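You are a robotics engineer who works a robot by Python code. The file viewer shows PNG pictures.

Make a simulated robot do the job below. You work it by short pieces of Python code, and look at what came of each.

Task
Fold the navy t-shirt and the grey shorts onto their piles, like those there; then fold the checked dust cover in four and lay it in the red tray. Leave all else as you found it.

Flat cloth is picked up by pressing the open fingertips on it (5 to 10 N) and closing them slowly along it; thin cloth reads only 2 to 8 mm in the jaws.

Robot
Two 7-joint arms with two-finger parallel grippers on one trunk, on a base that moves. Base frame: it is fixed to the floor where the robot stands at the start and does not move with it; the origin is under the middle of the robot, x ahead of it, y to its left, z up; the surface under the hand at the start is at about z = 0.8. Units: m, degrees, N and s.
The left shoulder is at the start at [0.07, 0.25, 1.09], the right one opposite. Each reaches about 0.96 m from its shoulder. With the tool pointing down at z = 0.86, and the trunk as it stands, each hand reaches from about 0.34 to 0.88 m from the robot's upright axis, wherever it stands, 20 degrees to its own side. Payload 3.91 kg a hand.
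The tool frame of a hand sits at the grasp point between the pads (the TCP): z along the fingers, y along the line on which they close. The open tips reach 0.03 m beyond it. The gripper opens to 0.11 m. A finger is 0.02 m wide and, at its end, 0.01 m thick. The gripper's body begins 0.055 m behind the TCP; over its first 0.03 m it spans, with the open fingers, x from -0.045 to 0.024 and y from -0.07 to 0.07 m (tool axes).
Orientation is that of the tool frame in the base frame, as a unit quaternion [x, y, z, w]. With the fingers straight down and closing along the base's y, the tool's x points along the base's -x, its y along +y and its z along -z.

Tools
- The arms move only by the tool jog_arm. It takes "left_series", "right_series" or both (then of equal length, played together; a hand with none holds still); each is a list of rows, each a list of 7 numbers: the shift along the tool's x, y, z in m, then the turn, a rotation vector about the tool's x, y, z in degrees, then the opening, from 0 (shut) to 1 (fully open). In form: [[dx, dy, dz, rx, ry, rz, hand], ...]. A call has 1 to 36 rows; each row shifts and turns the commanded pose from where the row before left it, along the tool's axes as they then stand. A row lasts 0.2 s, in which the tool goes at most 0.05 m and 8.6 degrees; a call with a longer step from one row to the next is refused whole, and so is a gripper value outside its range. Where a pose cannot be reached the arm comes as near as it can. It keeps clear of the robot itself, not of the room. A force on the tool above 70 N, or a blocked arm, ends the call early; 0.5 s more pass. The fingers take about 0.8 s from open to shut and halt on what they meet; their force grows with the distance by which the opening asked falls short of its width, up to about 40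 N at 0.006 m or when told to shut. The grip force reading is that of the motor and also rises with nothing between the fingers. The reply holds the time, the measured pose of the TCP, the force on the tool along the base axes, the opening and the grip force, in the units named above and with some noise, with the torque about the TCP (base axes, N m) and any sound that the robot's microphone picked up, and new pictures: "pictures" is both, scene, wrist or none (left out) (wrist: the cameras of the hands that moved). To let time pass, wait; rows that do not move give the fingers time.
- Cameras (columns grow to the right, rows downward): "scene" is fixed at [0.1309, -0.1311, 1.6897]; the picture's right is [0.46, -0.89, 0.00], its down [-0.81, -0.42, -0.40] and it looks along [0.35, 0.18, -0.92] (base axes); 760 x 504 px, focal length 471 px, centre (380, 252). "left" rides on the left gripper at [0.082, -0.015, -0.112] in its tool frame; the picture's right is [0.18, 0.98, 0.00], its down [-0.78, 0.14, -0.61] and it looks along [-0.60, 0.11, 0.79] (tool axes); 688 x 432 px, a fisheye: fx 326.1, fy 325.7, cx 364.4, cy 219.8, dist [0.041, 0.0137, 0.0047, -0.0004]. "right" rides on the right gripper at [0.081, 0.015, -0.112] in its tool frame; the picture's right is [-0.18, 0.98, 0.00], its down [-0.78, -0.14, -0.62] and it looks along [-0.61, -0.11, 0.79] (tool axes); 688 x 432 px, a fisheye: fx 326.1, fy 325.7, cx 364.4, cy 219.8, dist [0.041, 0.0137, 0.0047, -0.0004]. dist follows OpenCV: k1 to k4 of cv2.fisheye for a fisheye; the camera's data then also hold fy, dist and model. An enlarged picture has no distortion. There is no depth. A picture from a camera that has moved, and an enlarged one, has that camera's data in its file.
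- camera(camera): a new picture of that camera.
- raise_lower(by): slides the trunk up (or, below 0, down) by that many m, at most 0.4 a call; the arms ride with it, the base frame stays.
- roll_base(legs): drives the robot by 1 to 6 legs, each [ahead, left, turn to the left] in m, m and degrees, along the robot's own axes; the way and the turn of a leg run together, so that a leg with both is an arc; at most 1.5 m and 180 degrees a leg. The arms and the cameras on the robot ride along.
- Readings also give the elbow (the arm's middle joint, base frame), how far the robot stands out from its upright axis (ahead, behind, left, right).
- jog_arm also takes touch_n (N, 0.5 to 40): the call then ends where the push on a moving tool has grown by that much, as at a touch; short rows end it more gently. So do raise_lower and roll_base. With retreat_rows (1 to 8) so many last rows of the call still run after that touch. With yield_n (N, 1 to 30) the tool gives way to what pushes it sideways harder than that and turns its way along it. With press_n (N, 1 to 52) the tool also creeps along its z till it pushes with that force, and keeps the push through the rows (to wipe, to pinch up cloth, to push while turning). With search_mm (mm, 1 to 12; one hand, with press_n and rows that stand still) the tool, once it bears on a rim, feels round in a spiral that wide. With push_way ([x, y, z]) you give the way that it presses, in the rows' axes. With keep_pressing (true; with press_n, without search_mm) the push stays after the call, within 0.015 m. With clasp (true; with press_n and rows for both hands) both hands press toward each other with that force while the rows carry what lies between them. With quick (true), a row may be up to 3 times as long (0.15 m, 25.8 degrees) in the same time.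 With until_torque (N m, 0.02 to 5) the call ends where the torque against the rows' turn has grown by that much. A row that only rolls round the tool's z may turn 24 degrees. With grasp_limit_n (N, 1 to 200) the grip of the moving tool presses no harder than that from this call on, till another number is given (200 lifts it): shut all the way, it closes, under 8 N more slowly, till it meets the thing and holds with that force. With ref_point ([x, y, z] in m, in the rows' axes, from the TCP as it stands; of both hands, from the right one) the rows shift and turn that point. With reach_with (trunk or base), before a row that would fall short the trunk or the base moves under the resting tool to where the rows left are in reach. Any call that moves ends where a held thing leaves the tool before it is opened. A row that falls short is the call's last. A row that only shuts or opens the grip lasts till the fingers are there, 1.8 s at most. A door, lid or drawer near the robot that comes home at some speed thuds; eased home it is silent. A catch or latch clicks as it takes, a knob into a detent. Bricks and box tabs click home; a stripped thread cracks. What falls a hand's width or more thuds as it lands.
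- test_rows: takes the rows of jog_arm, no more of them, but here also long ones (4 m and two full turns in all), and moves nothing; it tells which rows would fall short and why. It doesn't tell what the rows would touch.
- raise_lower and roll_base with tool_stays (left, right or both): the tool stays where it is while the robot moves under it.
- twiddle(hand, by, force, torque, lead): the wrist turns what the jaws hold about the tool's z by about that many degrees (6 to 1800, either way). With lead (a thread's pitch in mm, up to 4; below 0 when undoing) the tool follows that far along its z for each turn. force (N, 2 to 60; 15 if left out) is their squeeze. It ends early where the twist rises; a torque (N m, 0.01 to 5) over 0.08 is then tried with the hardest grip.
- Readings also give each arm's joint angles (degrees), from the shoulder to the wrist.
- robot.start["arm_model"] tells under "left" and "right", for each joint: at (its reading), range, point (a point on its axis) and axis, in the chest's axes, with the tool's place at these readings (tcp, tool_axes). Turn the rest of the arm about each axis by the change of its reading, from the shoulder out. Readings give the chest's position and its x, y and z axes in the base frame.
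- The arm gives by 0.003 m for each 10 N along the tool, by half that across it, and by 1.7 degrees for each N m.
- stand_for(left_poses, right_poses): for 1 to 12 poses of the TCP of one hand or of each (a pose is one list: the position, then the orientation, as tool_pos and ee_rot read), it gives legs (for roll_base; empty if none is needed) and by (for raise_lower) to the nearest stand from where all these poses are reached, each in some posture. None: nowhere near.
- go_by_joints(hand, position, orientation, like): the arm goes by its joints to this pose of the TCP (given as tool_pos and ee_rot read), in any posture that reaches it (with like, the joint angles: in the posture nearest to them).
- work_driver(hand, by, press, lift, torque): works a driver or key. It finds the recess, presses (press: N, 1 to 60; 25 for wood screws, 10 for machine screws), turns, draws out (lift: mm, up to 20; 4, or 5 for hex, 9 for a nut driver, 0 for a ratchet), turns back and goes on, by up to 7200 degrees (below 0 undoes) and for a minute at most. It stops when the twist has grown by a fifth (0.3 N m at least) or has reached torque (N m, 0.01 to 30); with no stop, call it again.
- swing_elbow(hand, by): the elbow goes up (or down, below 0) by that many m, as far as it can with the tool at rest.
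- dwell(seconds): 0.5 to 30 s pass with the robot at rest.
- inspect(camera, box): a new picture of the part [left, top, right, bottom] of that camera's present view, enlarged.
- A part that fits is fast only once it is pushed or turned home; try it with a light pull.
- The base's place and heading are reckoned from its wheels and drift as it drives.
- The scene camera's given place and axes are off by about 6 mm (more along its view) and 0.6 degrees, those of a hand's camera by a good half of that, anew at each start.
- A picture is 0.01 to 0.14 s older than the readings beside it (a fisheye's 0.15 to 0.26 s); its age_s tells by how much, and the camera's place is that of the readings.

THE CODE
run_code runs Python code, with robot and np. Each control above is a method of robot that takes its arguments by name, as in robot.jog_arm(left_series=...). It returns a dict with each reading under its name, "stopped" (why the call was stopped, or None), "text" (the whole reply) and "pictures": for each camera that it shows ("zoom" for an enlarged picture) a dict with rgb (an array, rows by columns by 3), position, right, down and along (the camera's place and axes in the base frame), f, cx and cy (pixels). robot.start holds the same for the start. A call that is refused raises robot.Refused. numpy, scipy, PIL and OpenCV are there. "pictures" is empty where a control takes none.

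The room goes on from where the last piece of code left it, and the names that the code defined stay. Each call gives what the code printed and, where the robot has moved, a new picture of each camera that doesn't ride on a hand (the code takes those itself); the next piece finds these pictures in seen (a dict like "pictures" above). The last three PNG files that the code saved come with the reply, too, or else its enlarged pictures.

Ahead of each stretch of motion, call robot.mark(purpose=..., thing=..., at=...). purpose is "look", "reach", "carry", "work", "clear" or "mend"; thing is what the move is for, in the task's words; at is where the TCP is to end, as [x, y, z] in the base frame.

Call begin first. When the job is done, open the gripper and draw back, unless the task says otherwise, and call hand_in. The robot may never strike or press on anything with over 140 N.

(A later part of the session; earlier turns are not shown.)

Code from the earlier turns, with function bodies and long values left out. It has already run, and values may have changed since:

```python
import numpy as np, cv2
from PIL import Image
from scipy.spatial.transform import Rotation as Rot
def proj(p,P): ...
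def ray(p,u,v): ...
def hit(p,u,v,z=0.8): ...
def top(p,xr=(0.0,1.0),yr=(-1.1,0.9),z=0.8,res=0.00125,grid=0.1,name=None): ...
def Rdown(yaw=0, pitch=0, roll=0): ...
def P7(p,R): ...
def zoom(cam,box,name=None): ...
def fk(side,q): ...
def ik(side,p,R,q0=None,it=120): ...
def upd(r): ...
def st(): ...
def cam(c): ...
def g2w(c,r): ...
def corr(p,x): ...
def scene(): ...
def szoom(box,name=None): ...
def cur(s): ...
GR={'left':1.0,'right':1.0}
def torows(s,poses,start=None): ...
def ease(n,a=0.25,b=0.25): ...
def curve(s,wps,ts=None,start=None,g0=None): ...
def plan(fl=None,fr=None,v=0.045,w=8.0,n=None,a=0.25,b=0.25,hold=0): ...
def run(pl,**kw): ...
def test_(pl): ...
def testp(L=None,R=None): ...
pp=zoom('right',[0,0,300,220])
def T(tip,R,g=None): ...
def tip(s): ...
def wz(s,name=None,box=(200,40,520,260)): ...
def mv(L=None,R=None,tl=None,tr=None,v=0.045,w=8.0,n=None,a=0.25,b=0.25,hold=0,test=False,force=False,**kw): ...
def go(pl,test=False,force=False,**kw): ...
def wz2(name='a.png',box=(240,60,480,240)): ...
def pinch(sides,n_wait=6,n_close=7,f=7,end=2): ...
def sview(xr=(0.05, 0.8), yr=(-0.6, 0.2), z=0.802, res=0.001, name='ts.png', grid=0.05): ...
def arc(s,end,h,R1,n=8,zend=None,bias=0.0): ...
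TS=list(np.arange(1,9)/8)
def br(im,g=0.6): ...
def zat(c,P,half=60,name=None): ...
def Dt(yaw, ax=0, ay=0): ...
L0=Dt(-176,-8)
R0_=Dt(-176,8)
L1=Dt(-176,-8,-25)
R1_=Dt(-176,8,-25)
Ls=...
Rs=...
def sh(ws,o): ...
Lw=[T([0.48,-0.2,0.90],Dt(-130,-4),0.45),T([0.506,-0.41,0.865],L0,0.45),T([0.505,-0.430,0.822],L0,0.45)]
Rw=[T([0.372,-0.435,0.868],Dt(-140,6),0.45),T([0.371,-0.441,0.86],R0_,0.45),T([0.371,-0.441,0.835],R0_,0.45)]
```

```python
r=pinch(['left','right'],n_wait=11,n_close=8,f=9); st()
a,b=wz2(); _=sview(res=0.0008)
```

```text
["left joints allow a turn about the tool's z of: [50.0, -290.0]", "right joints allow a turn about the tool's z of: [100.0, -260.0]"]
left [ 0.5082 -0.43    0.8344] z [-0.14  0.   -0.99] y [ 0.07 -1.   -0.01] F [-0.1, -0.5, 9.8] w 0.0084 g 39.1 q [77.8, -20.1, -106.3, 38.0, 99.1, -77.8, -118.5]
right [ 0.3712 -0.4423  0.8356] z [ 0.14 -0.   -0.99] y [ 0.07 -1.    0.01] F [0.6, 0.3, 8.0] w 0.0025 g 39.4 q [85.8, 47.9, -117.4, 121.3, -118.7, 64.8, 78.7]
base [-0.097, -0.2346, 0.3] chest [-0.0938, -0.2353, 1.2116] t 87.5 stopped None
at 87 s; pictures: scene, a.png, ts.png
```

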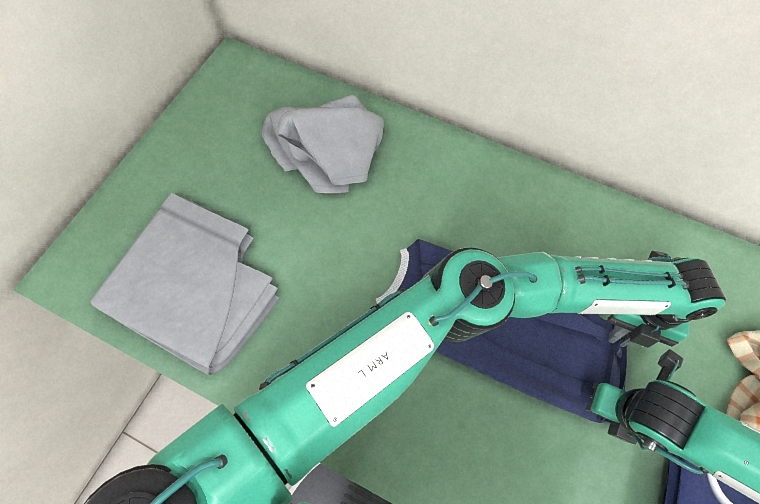

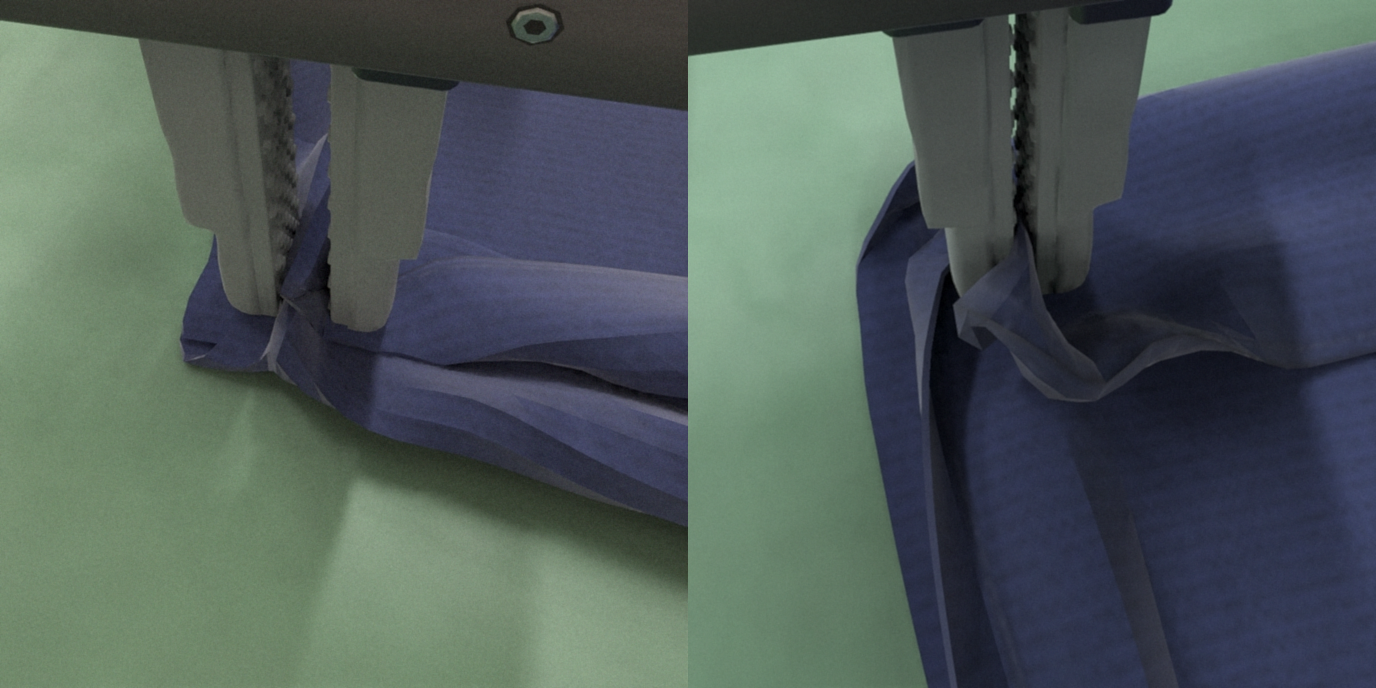

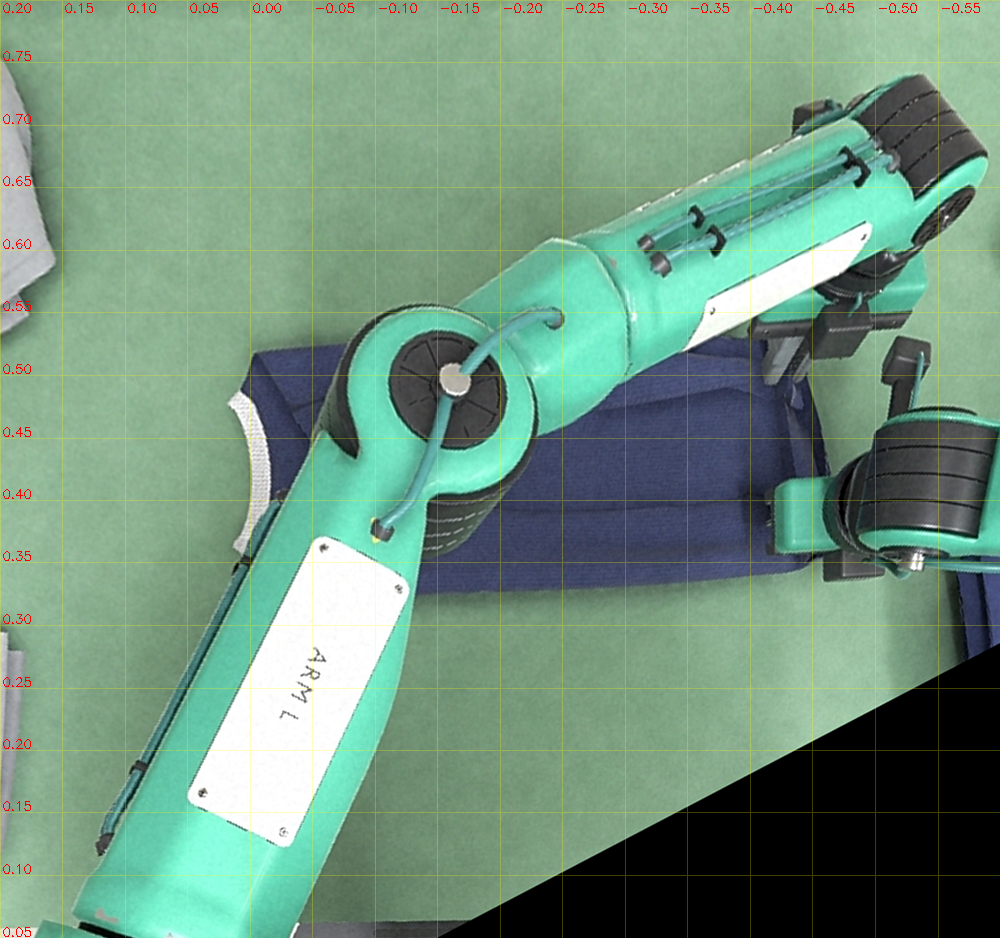

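```python
Lw=arc('left',[0.490,-0.058,0.829],0.125,Dt(-176,-8,-27)); Rw=arc('right',[0.354,-0.068,0.829],0.125,Dt(-176,8,-27))
if mv(L=Lw,R=Rw,tl=TS,tr=TS,v=0.038,test=True):
    robot.mark(purpose='work',thing='navy t-shirt',at=[float(a) for a in Lw[-1][0]])
    mv(L=Lw,R=Rw,tl=TS,tr=TS,v=0.038); st()
    a,b=wz2(box=(100,0,620,260)); _=sview(res=0.0008)
```

```text
19 rows: every row is in reach
["left joints allow a turn about the tool's z of: [30.0, -340.0]", "right joints allow a turn about the tool's z of: [80.0, -260.0]"]
left [ 0.4947 -0.0437  0.8525] z [-0.13 -0.45 -0.88] y [ 0.09 -0.89  0.44] F [-0.5, -0.1, 0.8] w 0.0078 g 37.1 q [74.9, 44.1, -95.4, 89.2, 106.0, -62.1, -140.0]
right [ 0.3506 -0.0534  0.8537] z [ 0.13 -0.45 -0.88] y [ 0.04 -0.89  0.46] F [1.0, -1.1, 3.0] w 0.0025 g 40.1 q [84.1, -22.0, -113.8, 72.2, -94.0, 95.1, 92.2]
base [-0.097, -0.2346, 0.3] chest [-0.0929, -0.2316, 1.2089] t 92.4 stopped None
at 92 s; pictures: scene, a.png, ts.png
```

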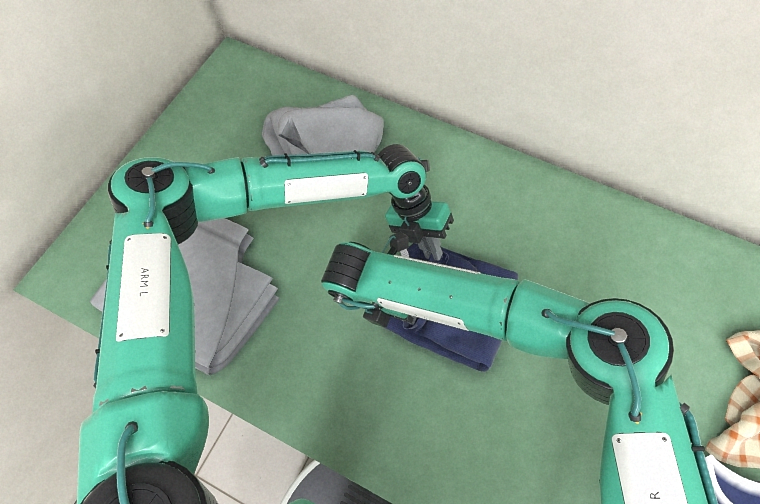

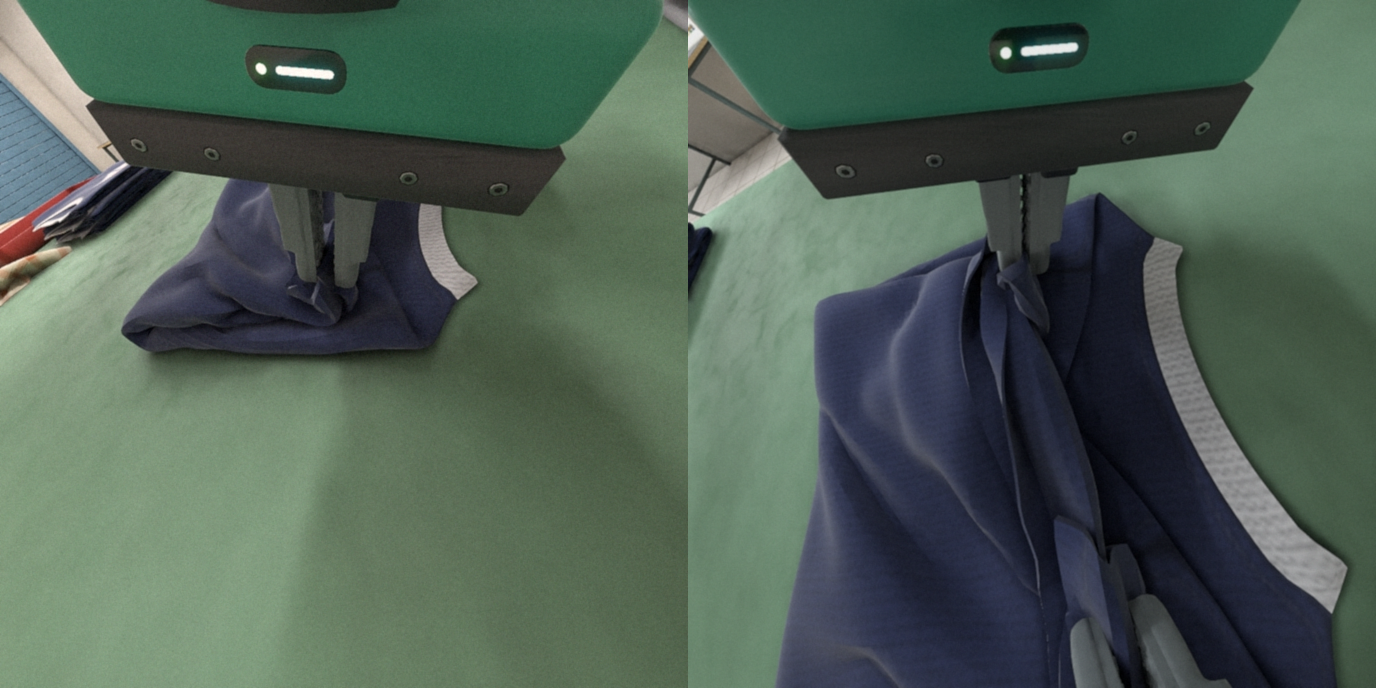

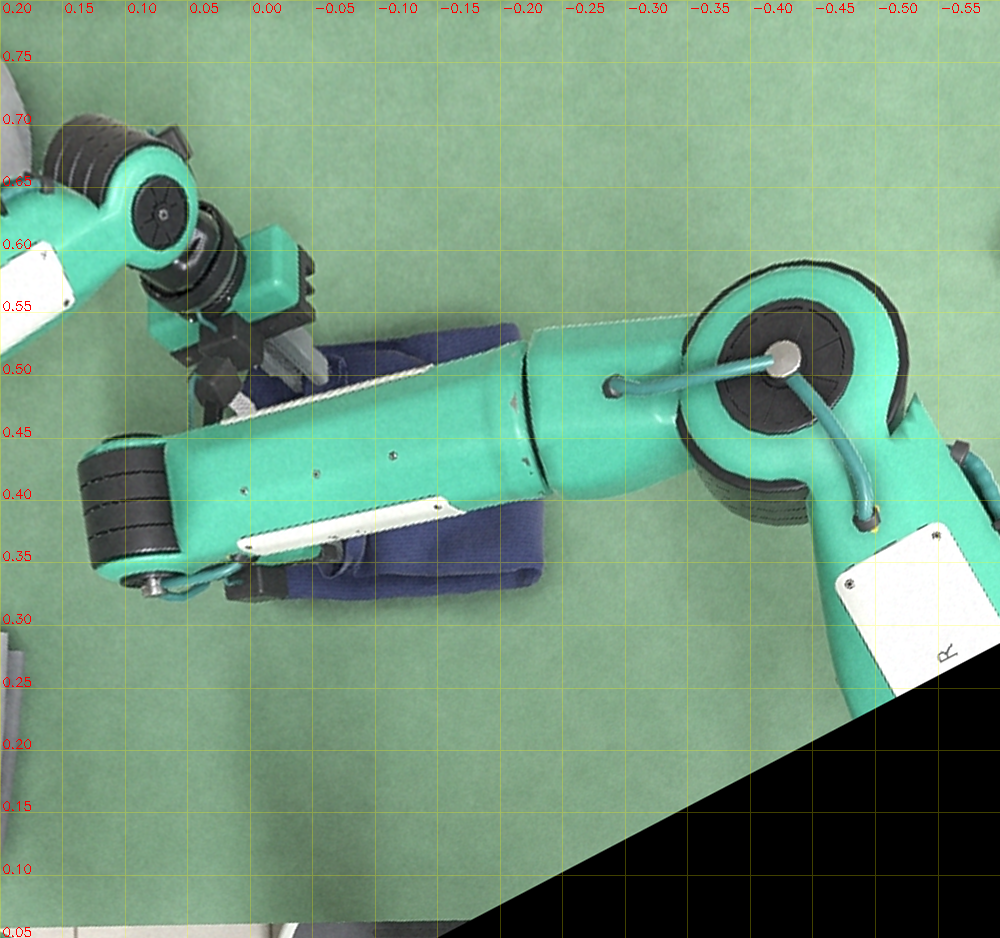

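```python
robot.mark(purpose='clear',thing='navy t-shirt',at=[0.52,-0.2,0.93])
pl={}
for s,ax,e in(('left',-8,[0.517,-0.20,0.90]),('right',8,[0.352,-0.215,0.90])):
    p=tip(s); R0=cur(s)[1]
    pre=[T(p+[0,0.002,0],R0,0.2),T(p+[0,0.008,0.002],R0,0.25),T(p+[0,0.022,0.012],R0,0.25)]
    pl[s]=(torows(s,pre),curve(s,[T(p+[0,0.02,0.055],Dt(-176,ax,-20),0.3),T(e,Dt(-175,ax*0.7),0.5)],start=pre[-1][:2],g0=0.25))
q=plan(pl['left'][1],pl['right'][1],a=0.1)
q={s+'_series':pl[s][0]+q[s+'_series'] for s in pl}
go(q); st()
_=sview(res=0.0006,xr=(0.2,0.65),yr=(-0.4,0.1)); a,b=wz2(box=(100,0,620,260))
```

```text
["left joints allow a turn about the tool's z of: [60.0, -290.0]", "right joints allow a turn about the tool's z of: [80.0, -270.0]"]
left [ 0.5204 -0.2003  0.9299] z [-0.1  -0.   -0.99] y [ 0.09 -1.   -0.01] F [-0.4, 0.1, 0.1] w 0.0554 g 0.0 q [89.4, 16.6, -102.3, 81.2, 96.5, -80.0, -111.8]
right [ 0.3484 -0.2149  0.9306] z [ 0.1   0.   -0.99] y [ 0.08 -1.    0.01] F [1.0, -0.9, 3.3] w 0.0554 g 0.1 q [82.6, 17.6, -96.6, 114.8, -106.1, 86.0, 94.3]
base [-0.097, -0.2347, 0.3] chest [-0.0923, -0.234, 1.2094] t 96.4 stopped None
at 96 s; pictures: scene, ts.png, a.png
```

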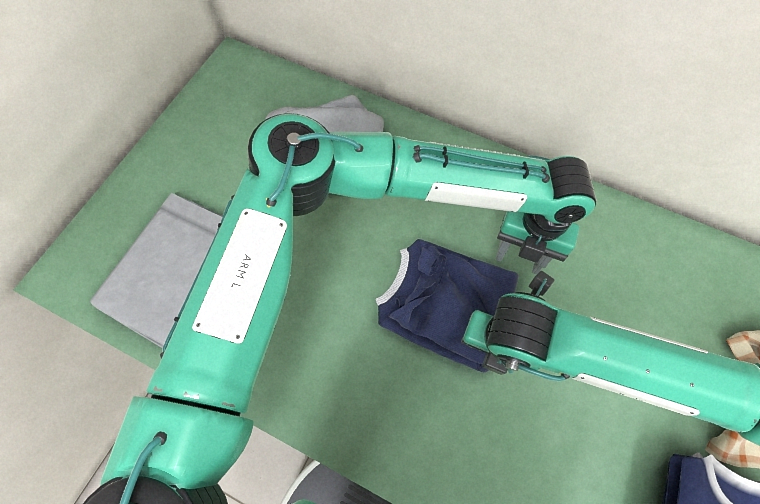

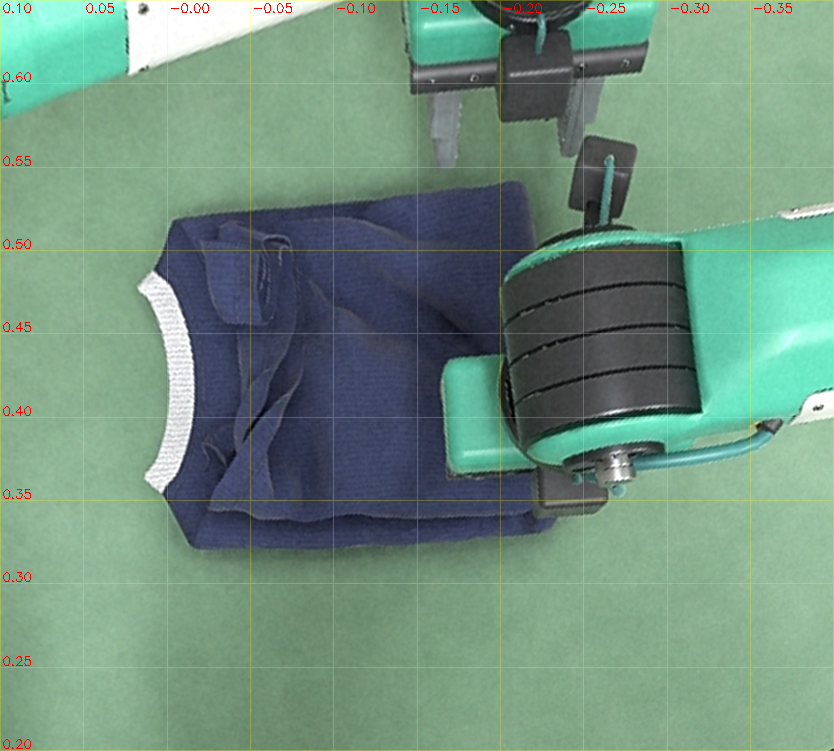

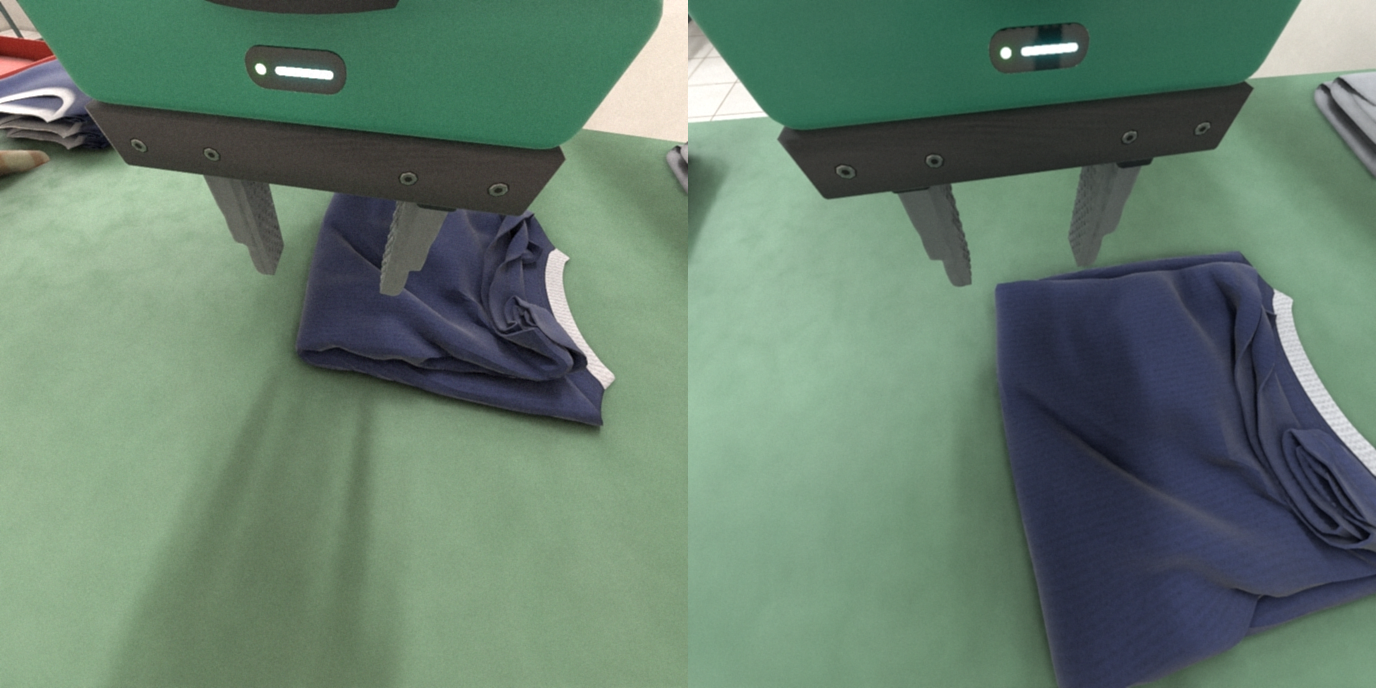

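```python
i1=top(a,xr=(0.28,0.58),yr=(-0.3,0.05),z=0.812,res=0.0005,grid=0.05); i2=top(b,xr=(0.28,0.58),yr=(-0.3,0.05),z=0.812,res=0.0005,grid=0.05)
Image.fromarray(br(np.hstack([i1,i2]),0.7)).save('c.png')
# pile as seen by the left camera now
pp2=zat('left',[0.37,-0.65,0.84],half=40,name='a.png')
```

```text
at 96 s; pictures: c.png, a.png
```

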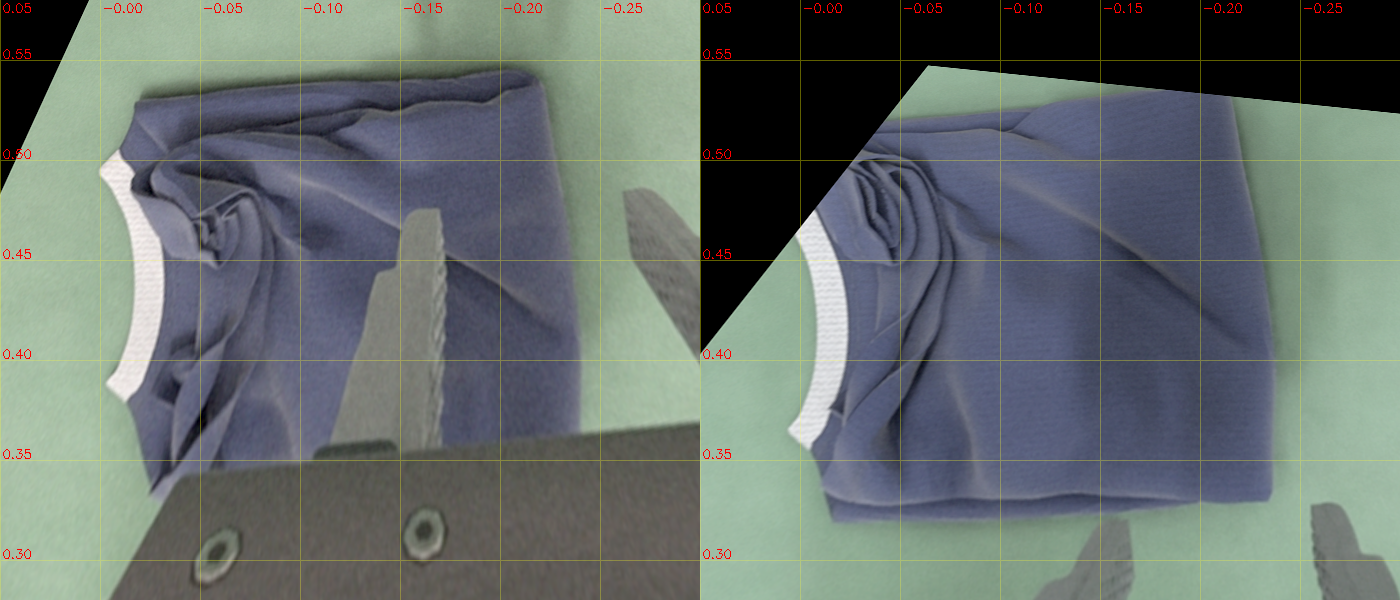

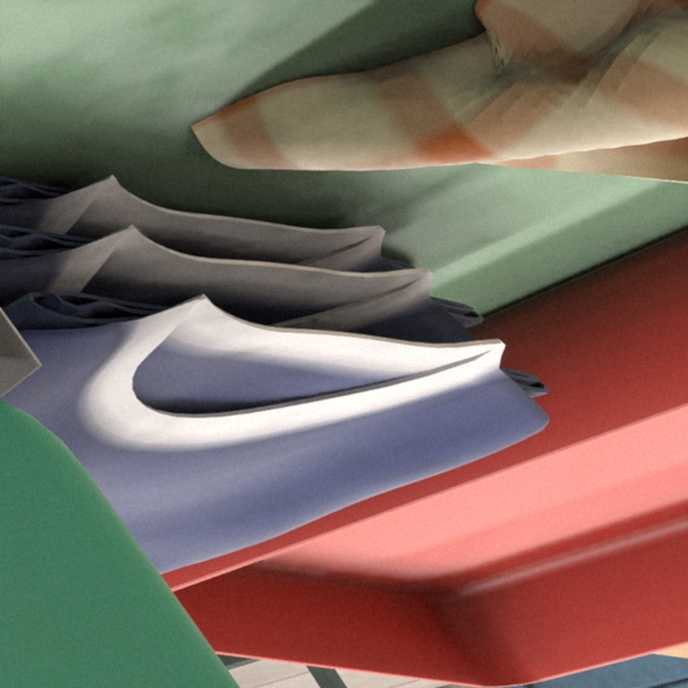

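```python
def tri(obs):
    A=np.zeros((3,3)); b=np.zeros(3)
    for o,d in obs:
        d=d/np.linalg.norm(d); M=np.eye(3)-np.outer(d,d); A+=M; b+=M@o
    X=np.linalg.solve(A,b)
    return X,[round(float(np.linalg.norm(np.cross(X-o,d/np.linalg.norm(d)))),4) for o,d in obs]
def ob(p,u,v): return (p['position'],ray(p,u,v))
def obw(p,P): return (p['position'],np.array(P)-p['position'])
print(tri([obw(pp,[0.380,-0.609,0.83]),ob(pp2,204,296)]))
print(tri([obw(pp,[0.385,-0.7196,0.83]),ob(pp2,503,343)]))
print(tri([obw(pp,[0.363,-0.775,0.83]),ob(pp2,549,422)]))
print(tri([obw(pp,[0.374,-0.592,0.83]),ob(pp2,134,226)]))
for z in(0.86,0.87): top(pp,xr=(0.1,0.45),yr=(-0.82,-0.5),z=z,res=0.0006,grid=0.05,name='c%d.png'%(z*100))
```

```text
(array([ 0.37685047, -0.60324287,  0.84379548]), [0.0001, 0.0001])
(array([ 0.38078051, -0.70985317,  0.84281795]), [0.0012, 0.0012])
(array([ 0.35692781, -0.75653379,  0.84993623]), [0.0026, 0.0026])
(array([ 0.37616606, -0.59525715,  0.82304783]), [0.0008, 0.0008])
at 96 s; pictures: c86.png, c87.png
```

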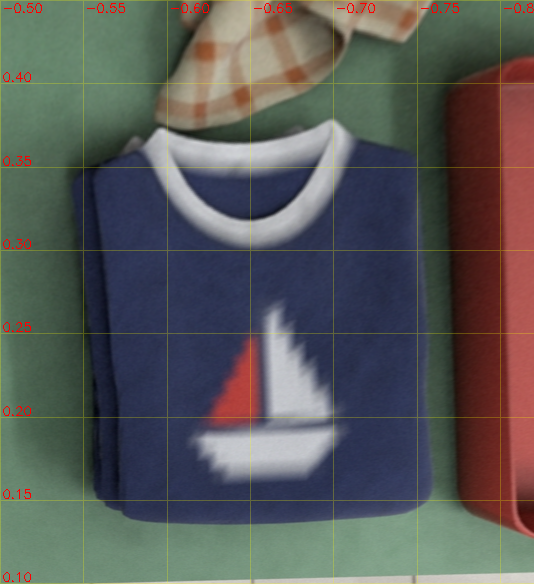

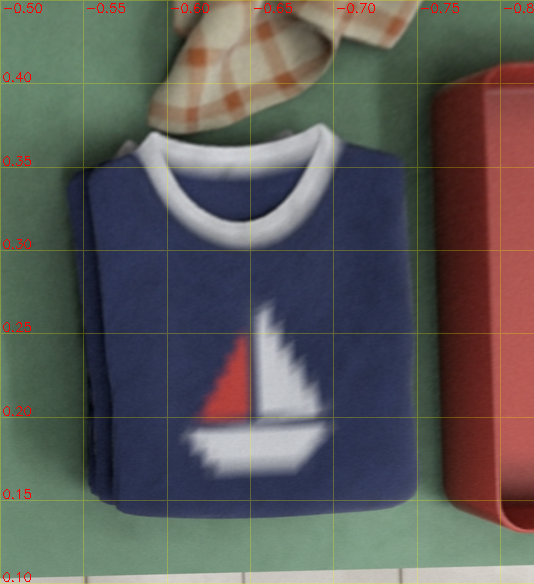

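```python
def pair(c,phi,h=0.0805,tilt=0,lean=6,g=None,yaw=-180):
    Z=Rot.from_euler('z',phi,degrees=True); c=np.array(c,float)
    TL=Rot.from_euler('x',tilt,degrees=True)
    return (T(c+Z.apply([h,0,0]),Z*TL*Dt(yaw,-lean),g),T(c+Z.apply([-h,0,0]),Z*TL*Dt(yaw,lean),g))
def LR(ps): return dict(L=[p[0] for p in ps],R=[p[1] for p in ps])
lift=[pair([0.435,-0.2,0.808],5.5),pair([0.433,-0.18,0.90],5.5,tilt=5),pair([0.43,-0.125,0.995],5.5,tilt=3),pair([0.43,-0.12,1.07],20),pair([0.45,-0.18,1.11],55,tilt=-10),pair([0.48,-0.235,1.115],92,tilt=-15)]
lay=[pair([0.41,-0.657,1.10],92.4,tilt=-15),pair([0.30,-0.661,1.02],92.4,tilt=-28),pair([0.165,-0.666,0.885],92.4,tilt=-48)]
print(lay[-1][0][1].apply([0,0,1]))
for o in([-0.10,-0.425,0],[-0.13,-0.425,0],[-0.16,-0.425,0]):
    d=LR(lay); l=LR(lift)
    print(o,end=' '); testp(L=l['L']+sh(d['L'],o),R=l['R']+sh(d['R'],o))
```

```text
[ 0.7428027  -0.07348758 -0.66546504]
[-0.1, -0.425, 0] 9 rows: left hand would fall short: row 9 (row 9: joint 4 at its end (1 is at the shoulder); short by 0.081 m and 8.0 degrees; the last pose is in reach with the trunk moved by 0.05 m; with reach_with the robot looks for a place from which the rows are in reach)
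right hand would fall short: row 9 (row 9: joint 4 at its end (1 is at the shoulder); short by 0.101 m and 10.0 degrees; the last pose is in reach with the trunk moved by 0.05 m; with reach_with the robot looks for a place from which the rows are in reach)
[-0.13, -0.425, 0] 9 rows: right hand would fall short: row 9 (row 9: joint 4, 5 at its end (1 is at the shoulder); short by 0.041 m and 4.0 degrees; the last pose is in reach with the trunk moved by 0.05 m; with reach_with the robot looks for a place from which the rows are in reach)
[-0.16, -0.425, 0] 9 rows: every row is in reach
at 96 s; pictures: scene
```

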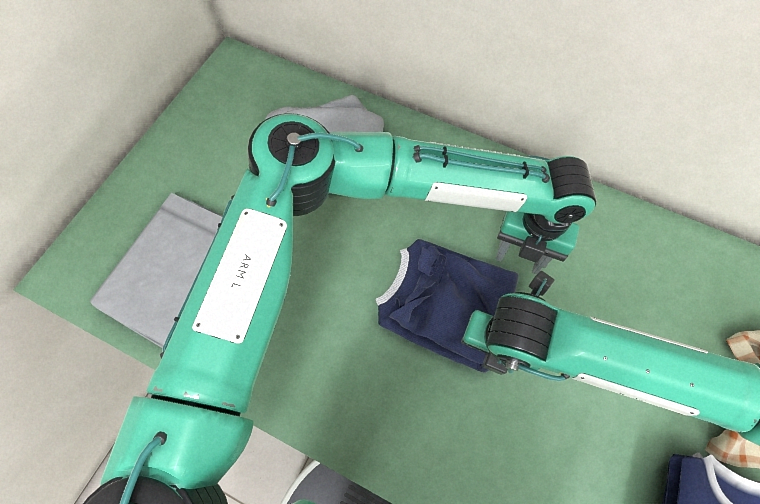

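```python
robot.mark(purpose='reach',thing='navy t-shirt',at=[0.515,-0.195,0.837])
mv(**LR([pair([0.435,-0.203,0.826],5.7,h=0.0815,tilt=3,g=0.5)]),v=0.03)
r=pinch(['left','right'],n_wait=8,n_close=9,f=9); st()
a,b=wz2(); _=sview(res=0.0006,xr=(0.2,0.65),yr=(-0.4,0.1))
```

```text
["left joints allow a turn about the tool's z of: [50.0, -280.0]", "right joints allow a turn about the tool's z of: [110.0, -270.0]"]
STOPPED stopped in row 14 (left hand): the held thing left the tool; the commanded pose is now the measured one
["left joints allow a turn about the tool's z of: [50.0, -280.0]", "right joints allow a turn about the tool's z of: [120.0, -270.0]", 'stopped in row 14 (left hand): the held thing left the tool; the commanded pose is now the measured one']
left [ 0.5166 -0.196   0.8353] z [-0.11  0.05 -0.99] y [ 0.09 -0.99 -0.06] F [-1.3, -0.3, 4.2] w 0.0188 g 1.9 q [82.2, 13.9, -106.2, 75.9, 91.1, -75.8, -112.5]
right [ 0.3527 -0.2126  0.8393] z [ 0.09  0.06 -0.99] y [ 0.1  -0.99 -0.05] F [1.3, -1.3, 5.8] w 0.0221 g 0.2 q [74.9, 18.3, -102.2, 109.9, -115.7, 76.5, 91.3]
base [-0.097, -0.2347, 0.3] chest [-0.0931, -0.234, 1.2088] t 102.8 stopped stopped in row 14 (left hand): the held thing left the tool; the commanded pose is now the measured one
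at 103 s; pictures: scene, a.png, ts.png
```

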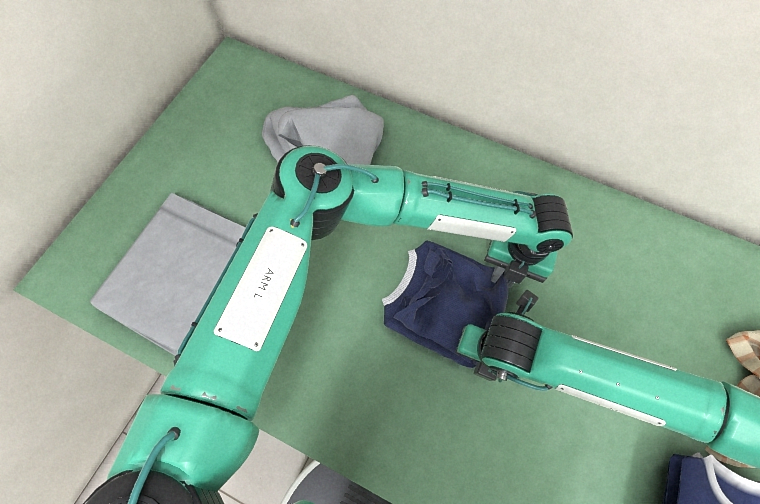

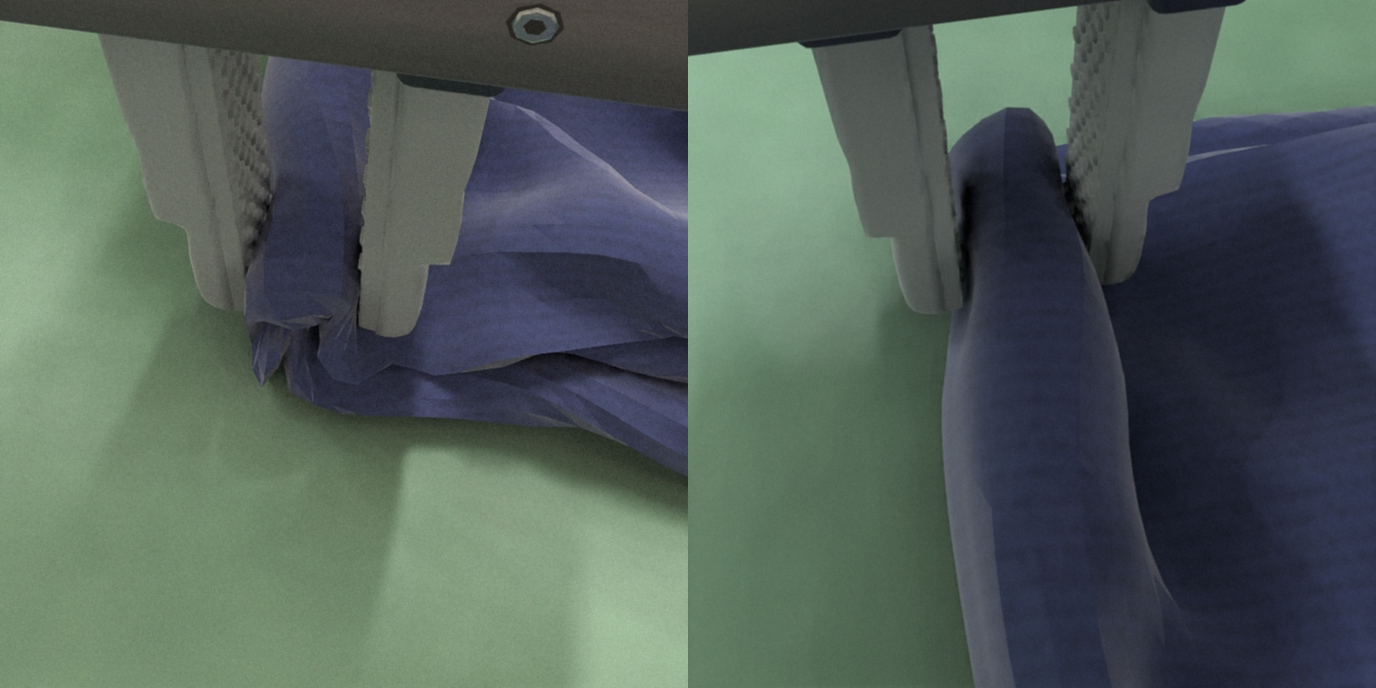

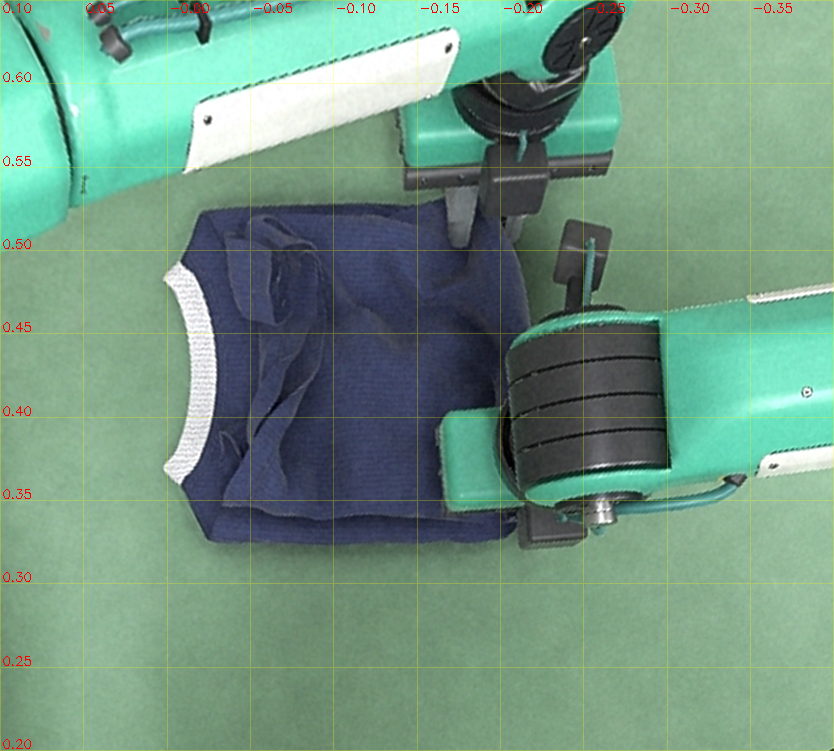

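```python
GR['left']=0.165; GR['right']=0.19
r=pinch(['left','right'],n_wait=1,n_close=3,f=7,end=3); st()
a,b=wz2()
```

```text
["left joints allow a turn about the tool's z of: [50.0, -280.0]", "right joints allow a turn about the tool's z of: [120.0, -270.0]"]
left [ 0.5162 -0.1955  0.8355] z [-0.11  0.05 -0.99] y [ 0.09 -0.99 -0.06] F [-1.8, 0.1, 5.6] w 0.0101 g 37.0 q [82.1, 13.8, -106.2, 75.7, 91.2, -76.2, -112.6]
right [ 0.3526 -0.2119  0.8396] z [ 0.1   0.06 -0.99] y [ 0.1  -0.99 -0.05] F [2.3, -1.2, 7.8] w 0.0084 g 39.7 q [74.9, 18.2, -102.2, 109.9, -116.0, 76.6, 91.4]
base [-0.097, -0.2347, 0.3] chest [-0.0933, -0.234, 1.209] t 105.2 stopped None
at 105 s; pictures: scene, a.png
```

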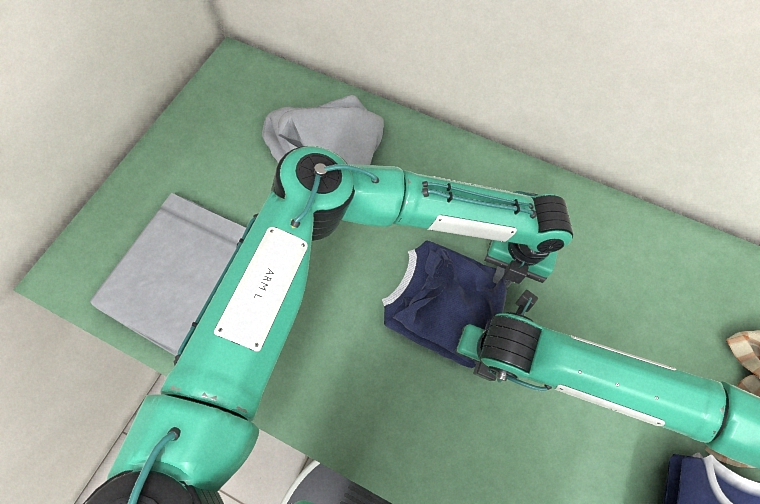

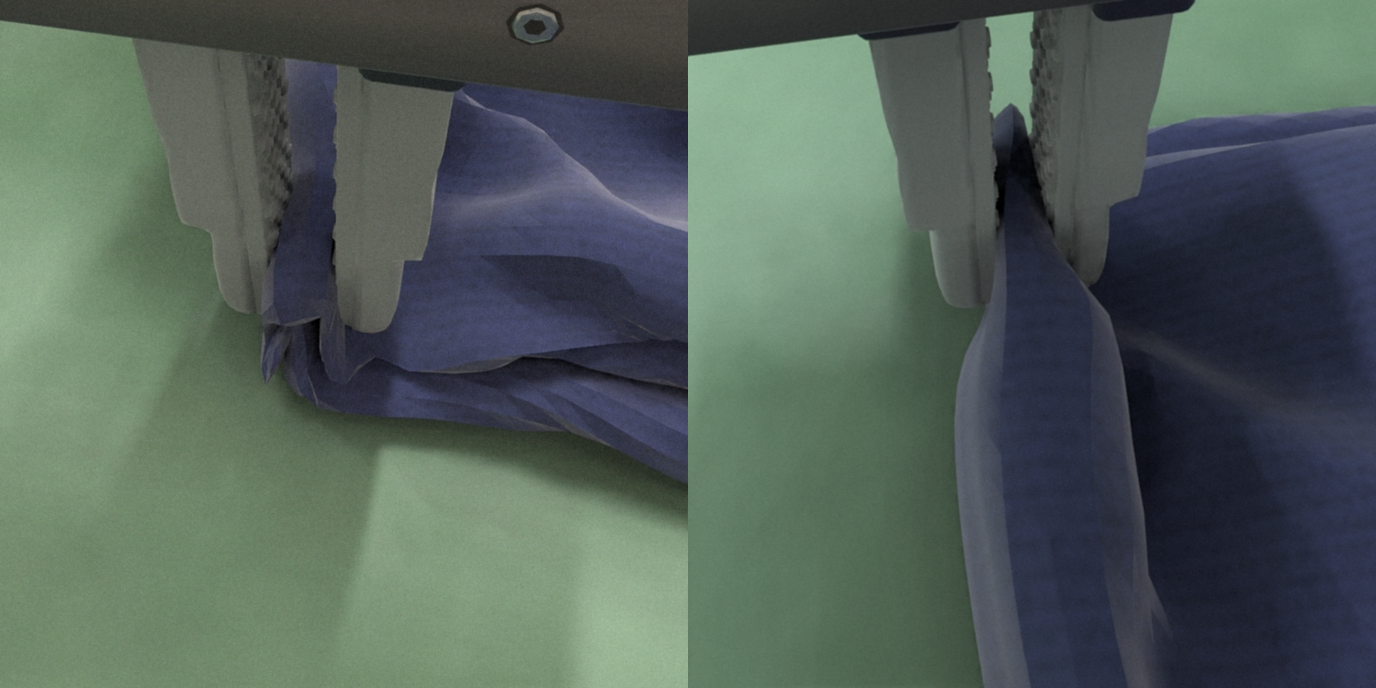

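```python
H=0.0815
lift=[pair([0.433,-0.185,0.89],5.7,H,tilt=5),pair([0.43,-0.135,0.975],5.7,H,tilt=3),pair([0.43,-0.125,1.055],12,H),pair([0.46,-0.17,1.105],50,H,tilt=-8),pair([0.52,-0.235,1.115],92.4,H,tilt=-12)]
robot.mark(purpose='carry',thing='navy t-shirt',at=[0.16,-0.585,0.905])
mv(**LR(lift),tl=[.13,.27,.42,.7,1],tr=[.13,.27,.42,.7,1],v=0.035,w=7); st()
a,b=wz2(box=(100,0,620,260)); p=szoom([380,120,700,380],'b.png')
```

```text
["left joints allow a turn about the tool's z of: [150.0, -210.0]", "right joints allow a turn about the tool's z of: [200.0, -140.0]"]
left [ 0.5097 -0.1492  1.141 ] z [ 0.22 -0.1  -0.97] y [0.98 0.04 0.21] F [-0.2, -1.6, -0.5] w 0.009 g 32.5 q [110.2, 30.2, -98.6, 99.7, 97.8, -78.8, -19.7]
right [ 0.5182 -0.3186  1.1427] z [ 0.2   0.11 -0.97] y [0.98 0.04 0.2 ] F [0.4, 1.5, 1.8] w 0.0078 g 37.8 q [95.0, 30.9, -78.5, 98.3, -92.1, 92.9, -24.9]
base [-0.097, -0.2346, 0.3] chest [-0.092, -0.2339, 1.2087] t 111.7 stopped None
at 113 s; pictures: scene, a.png, b.png
```

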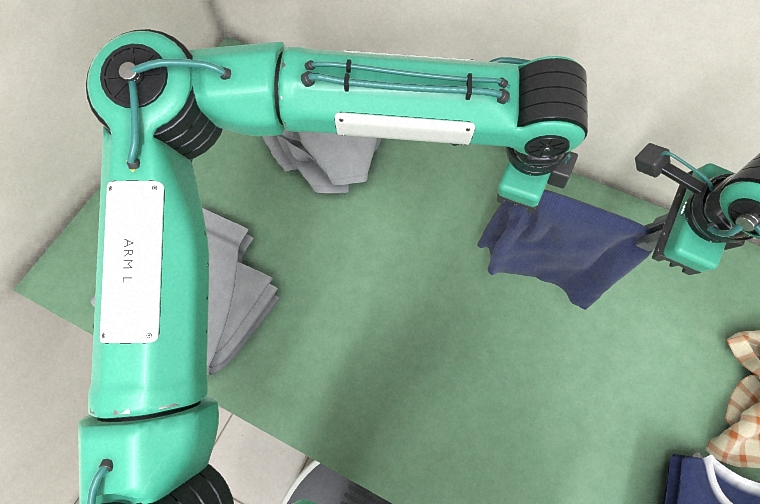

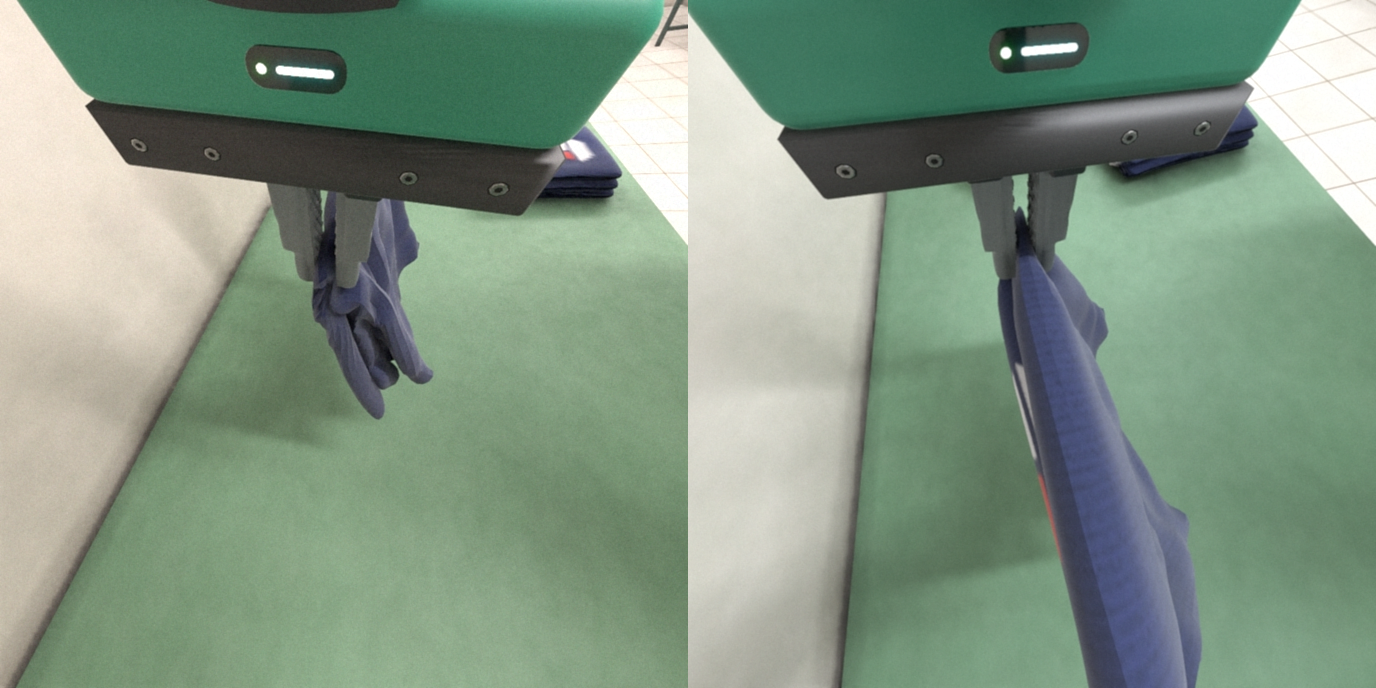

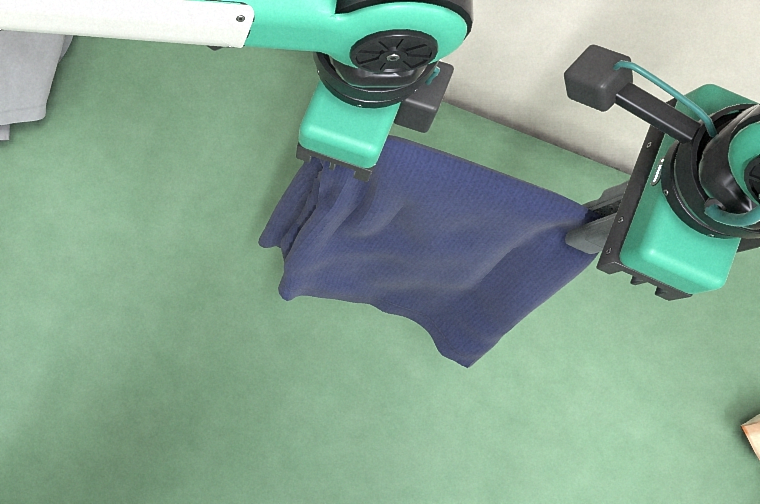

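```python
r=upd(robot.roll_base(legs=[[-0.17,-0.422,-0.3]])); st()
a,b=wz2(box=(100,0,620,260))
i1=top(a,xr=(0.05,0.5),yr=(-0.9,-0.45),z=0.85,res=0.0007,grid=0.05); i2=top(b,xr=(0.05,0.5),yr=(-0.9,-0.45),z=0.85,res=0.0007,grid=0.05)
Image.fromarray(br(np.hstack([i1,i2]),0.8)).save('c.png')
```

```text
left [ 0.3447 -0.5647  1.1399] z [ 0.21 -0.1  -0.97] y [0.98 0.04 0.21] F [-0.1, -2.0, -0.3] w 0.009 g 32.7 q [110.2, 30.2, -98.6, 99.6, 97.8, -78.8, -19.9]
right [ 0.3537 -0.7343  1.1417] z [ 0.2   0.11 -0.97] y [0.98 0.04 0.2 ] F [0.3, 1.4, 1.6] w 0.0078 g 37.7 q [95.0, 30.9, -78.6, 98.2, -92.1, 92.9, -25.0]
base [-0.2653, -0.6498, 0.7] chest [-0.2575, -0.6497, 1.2086] t 115.6 stopped None
at 117 s; pictures: scene, a.png, c.png
```

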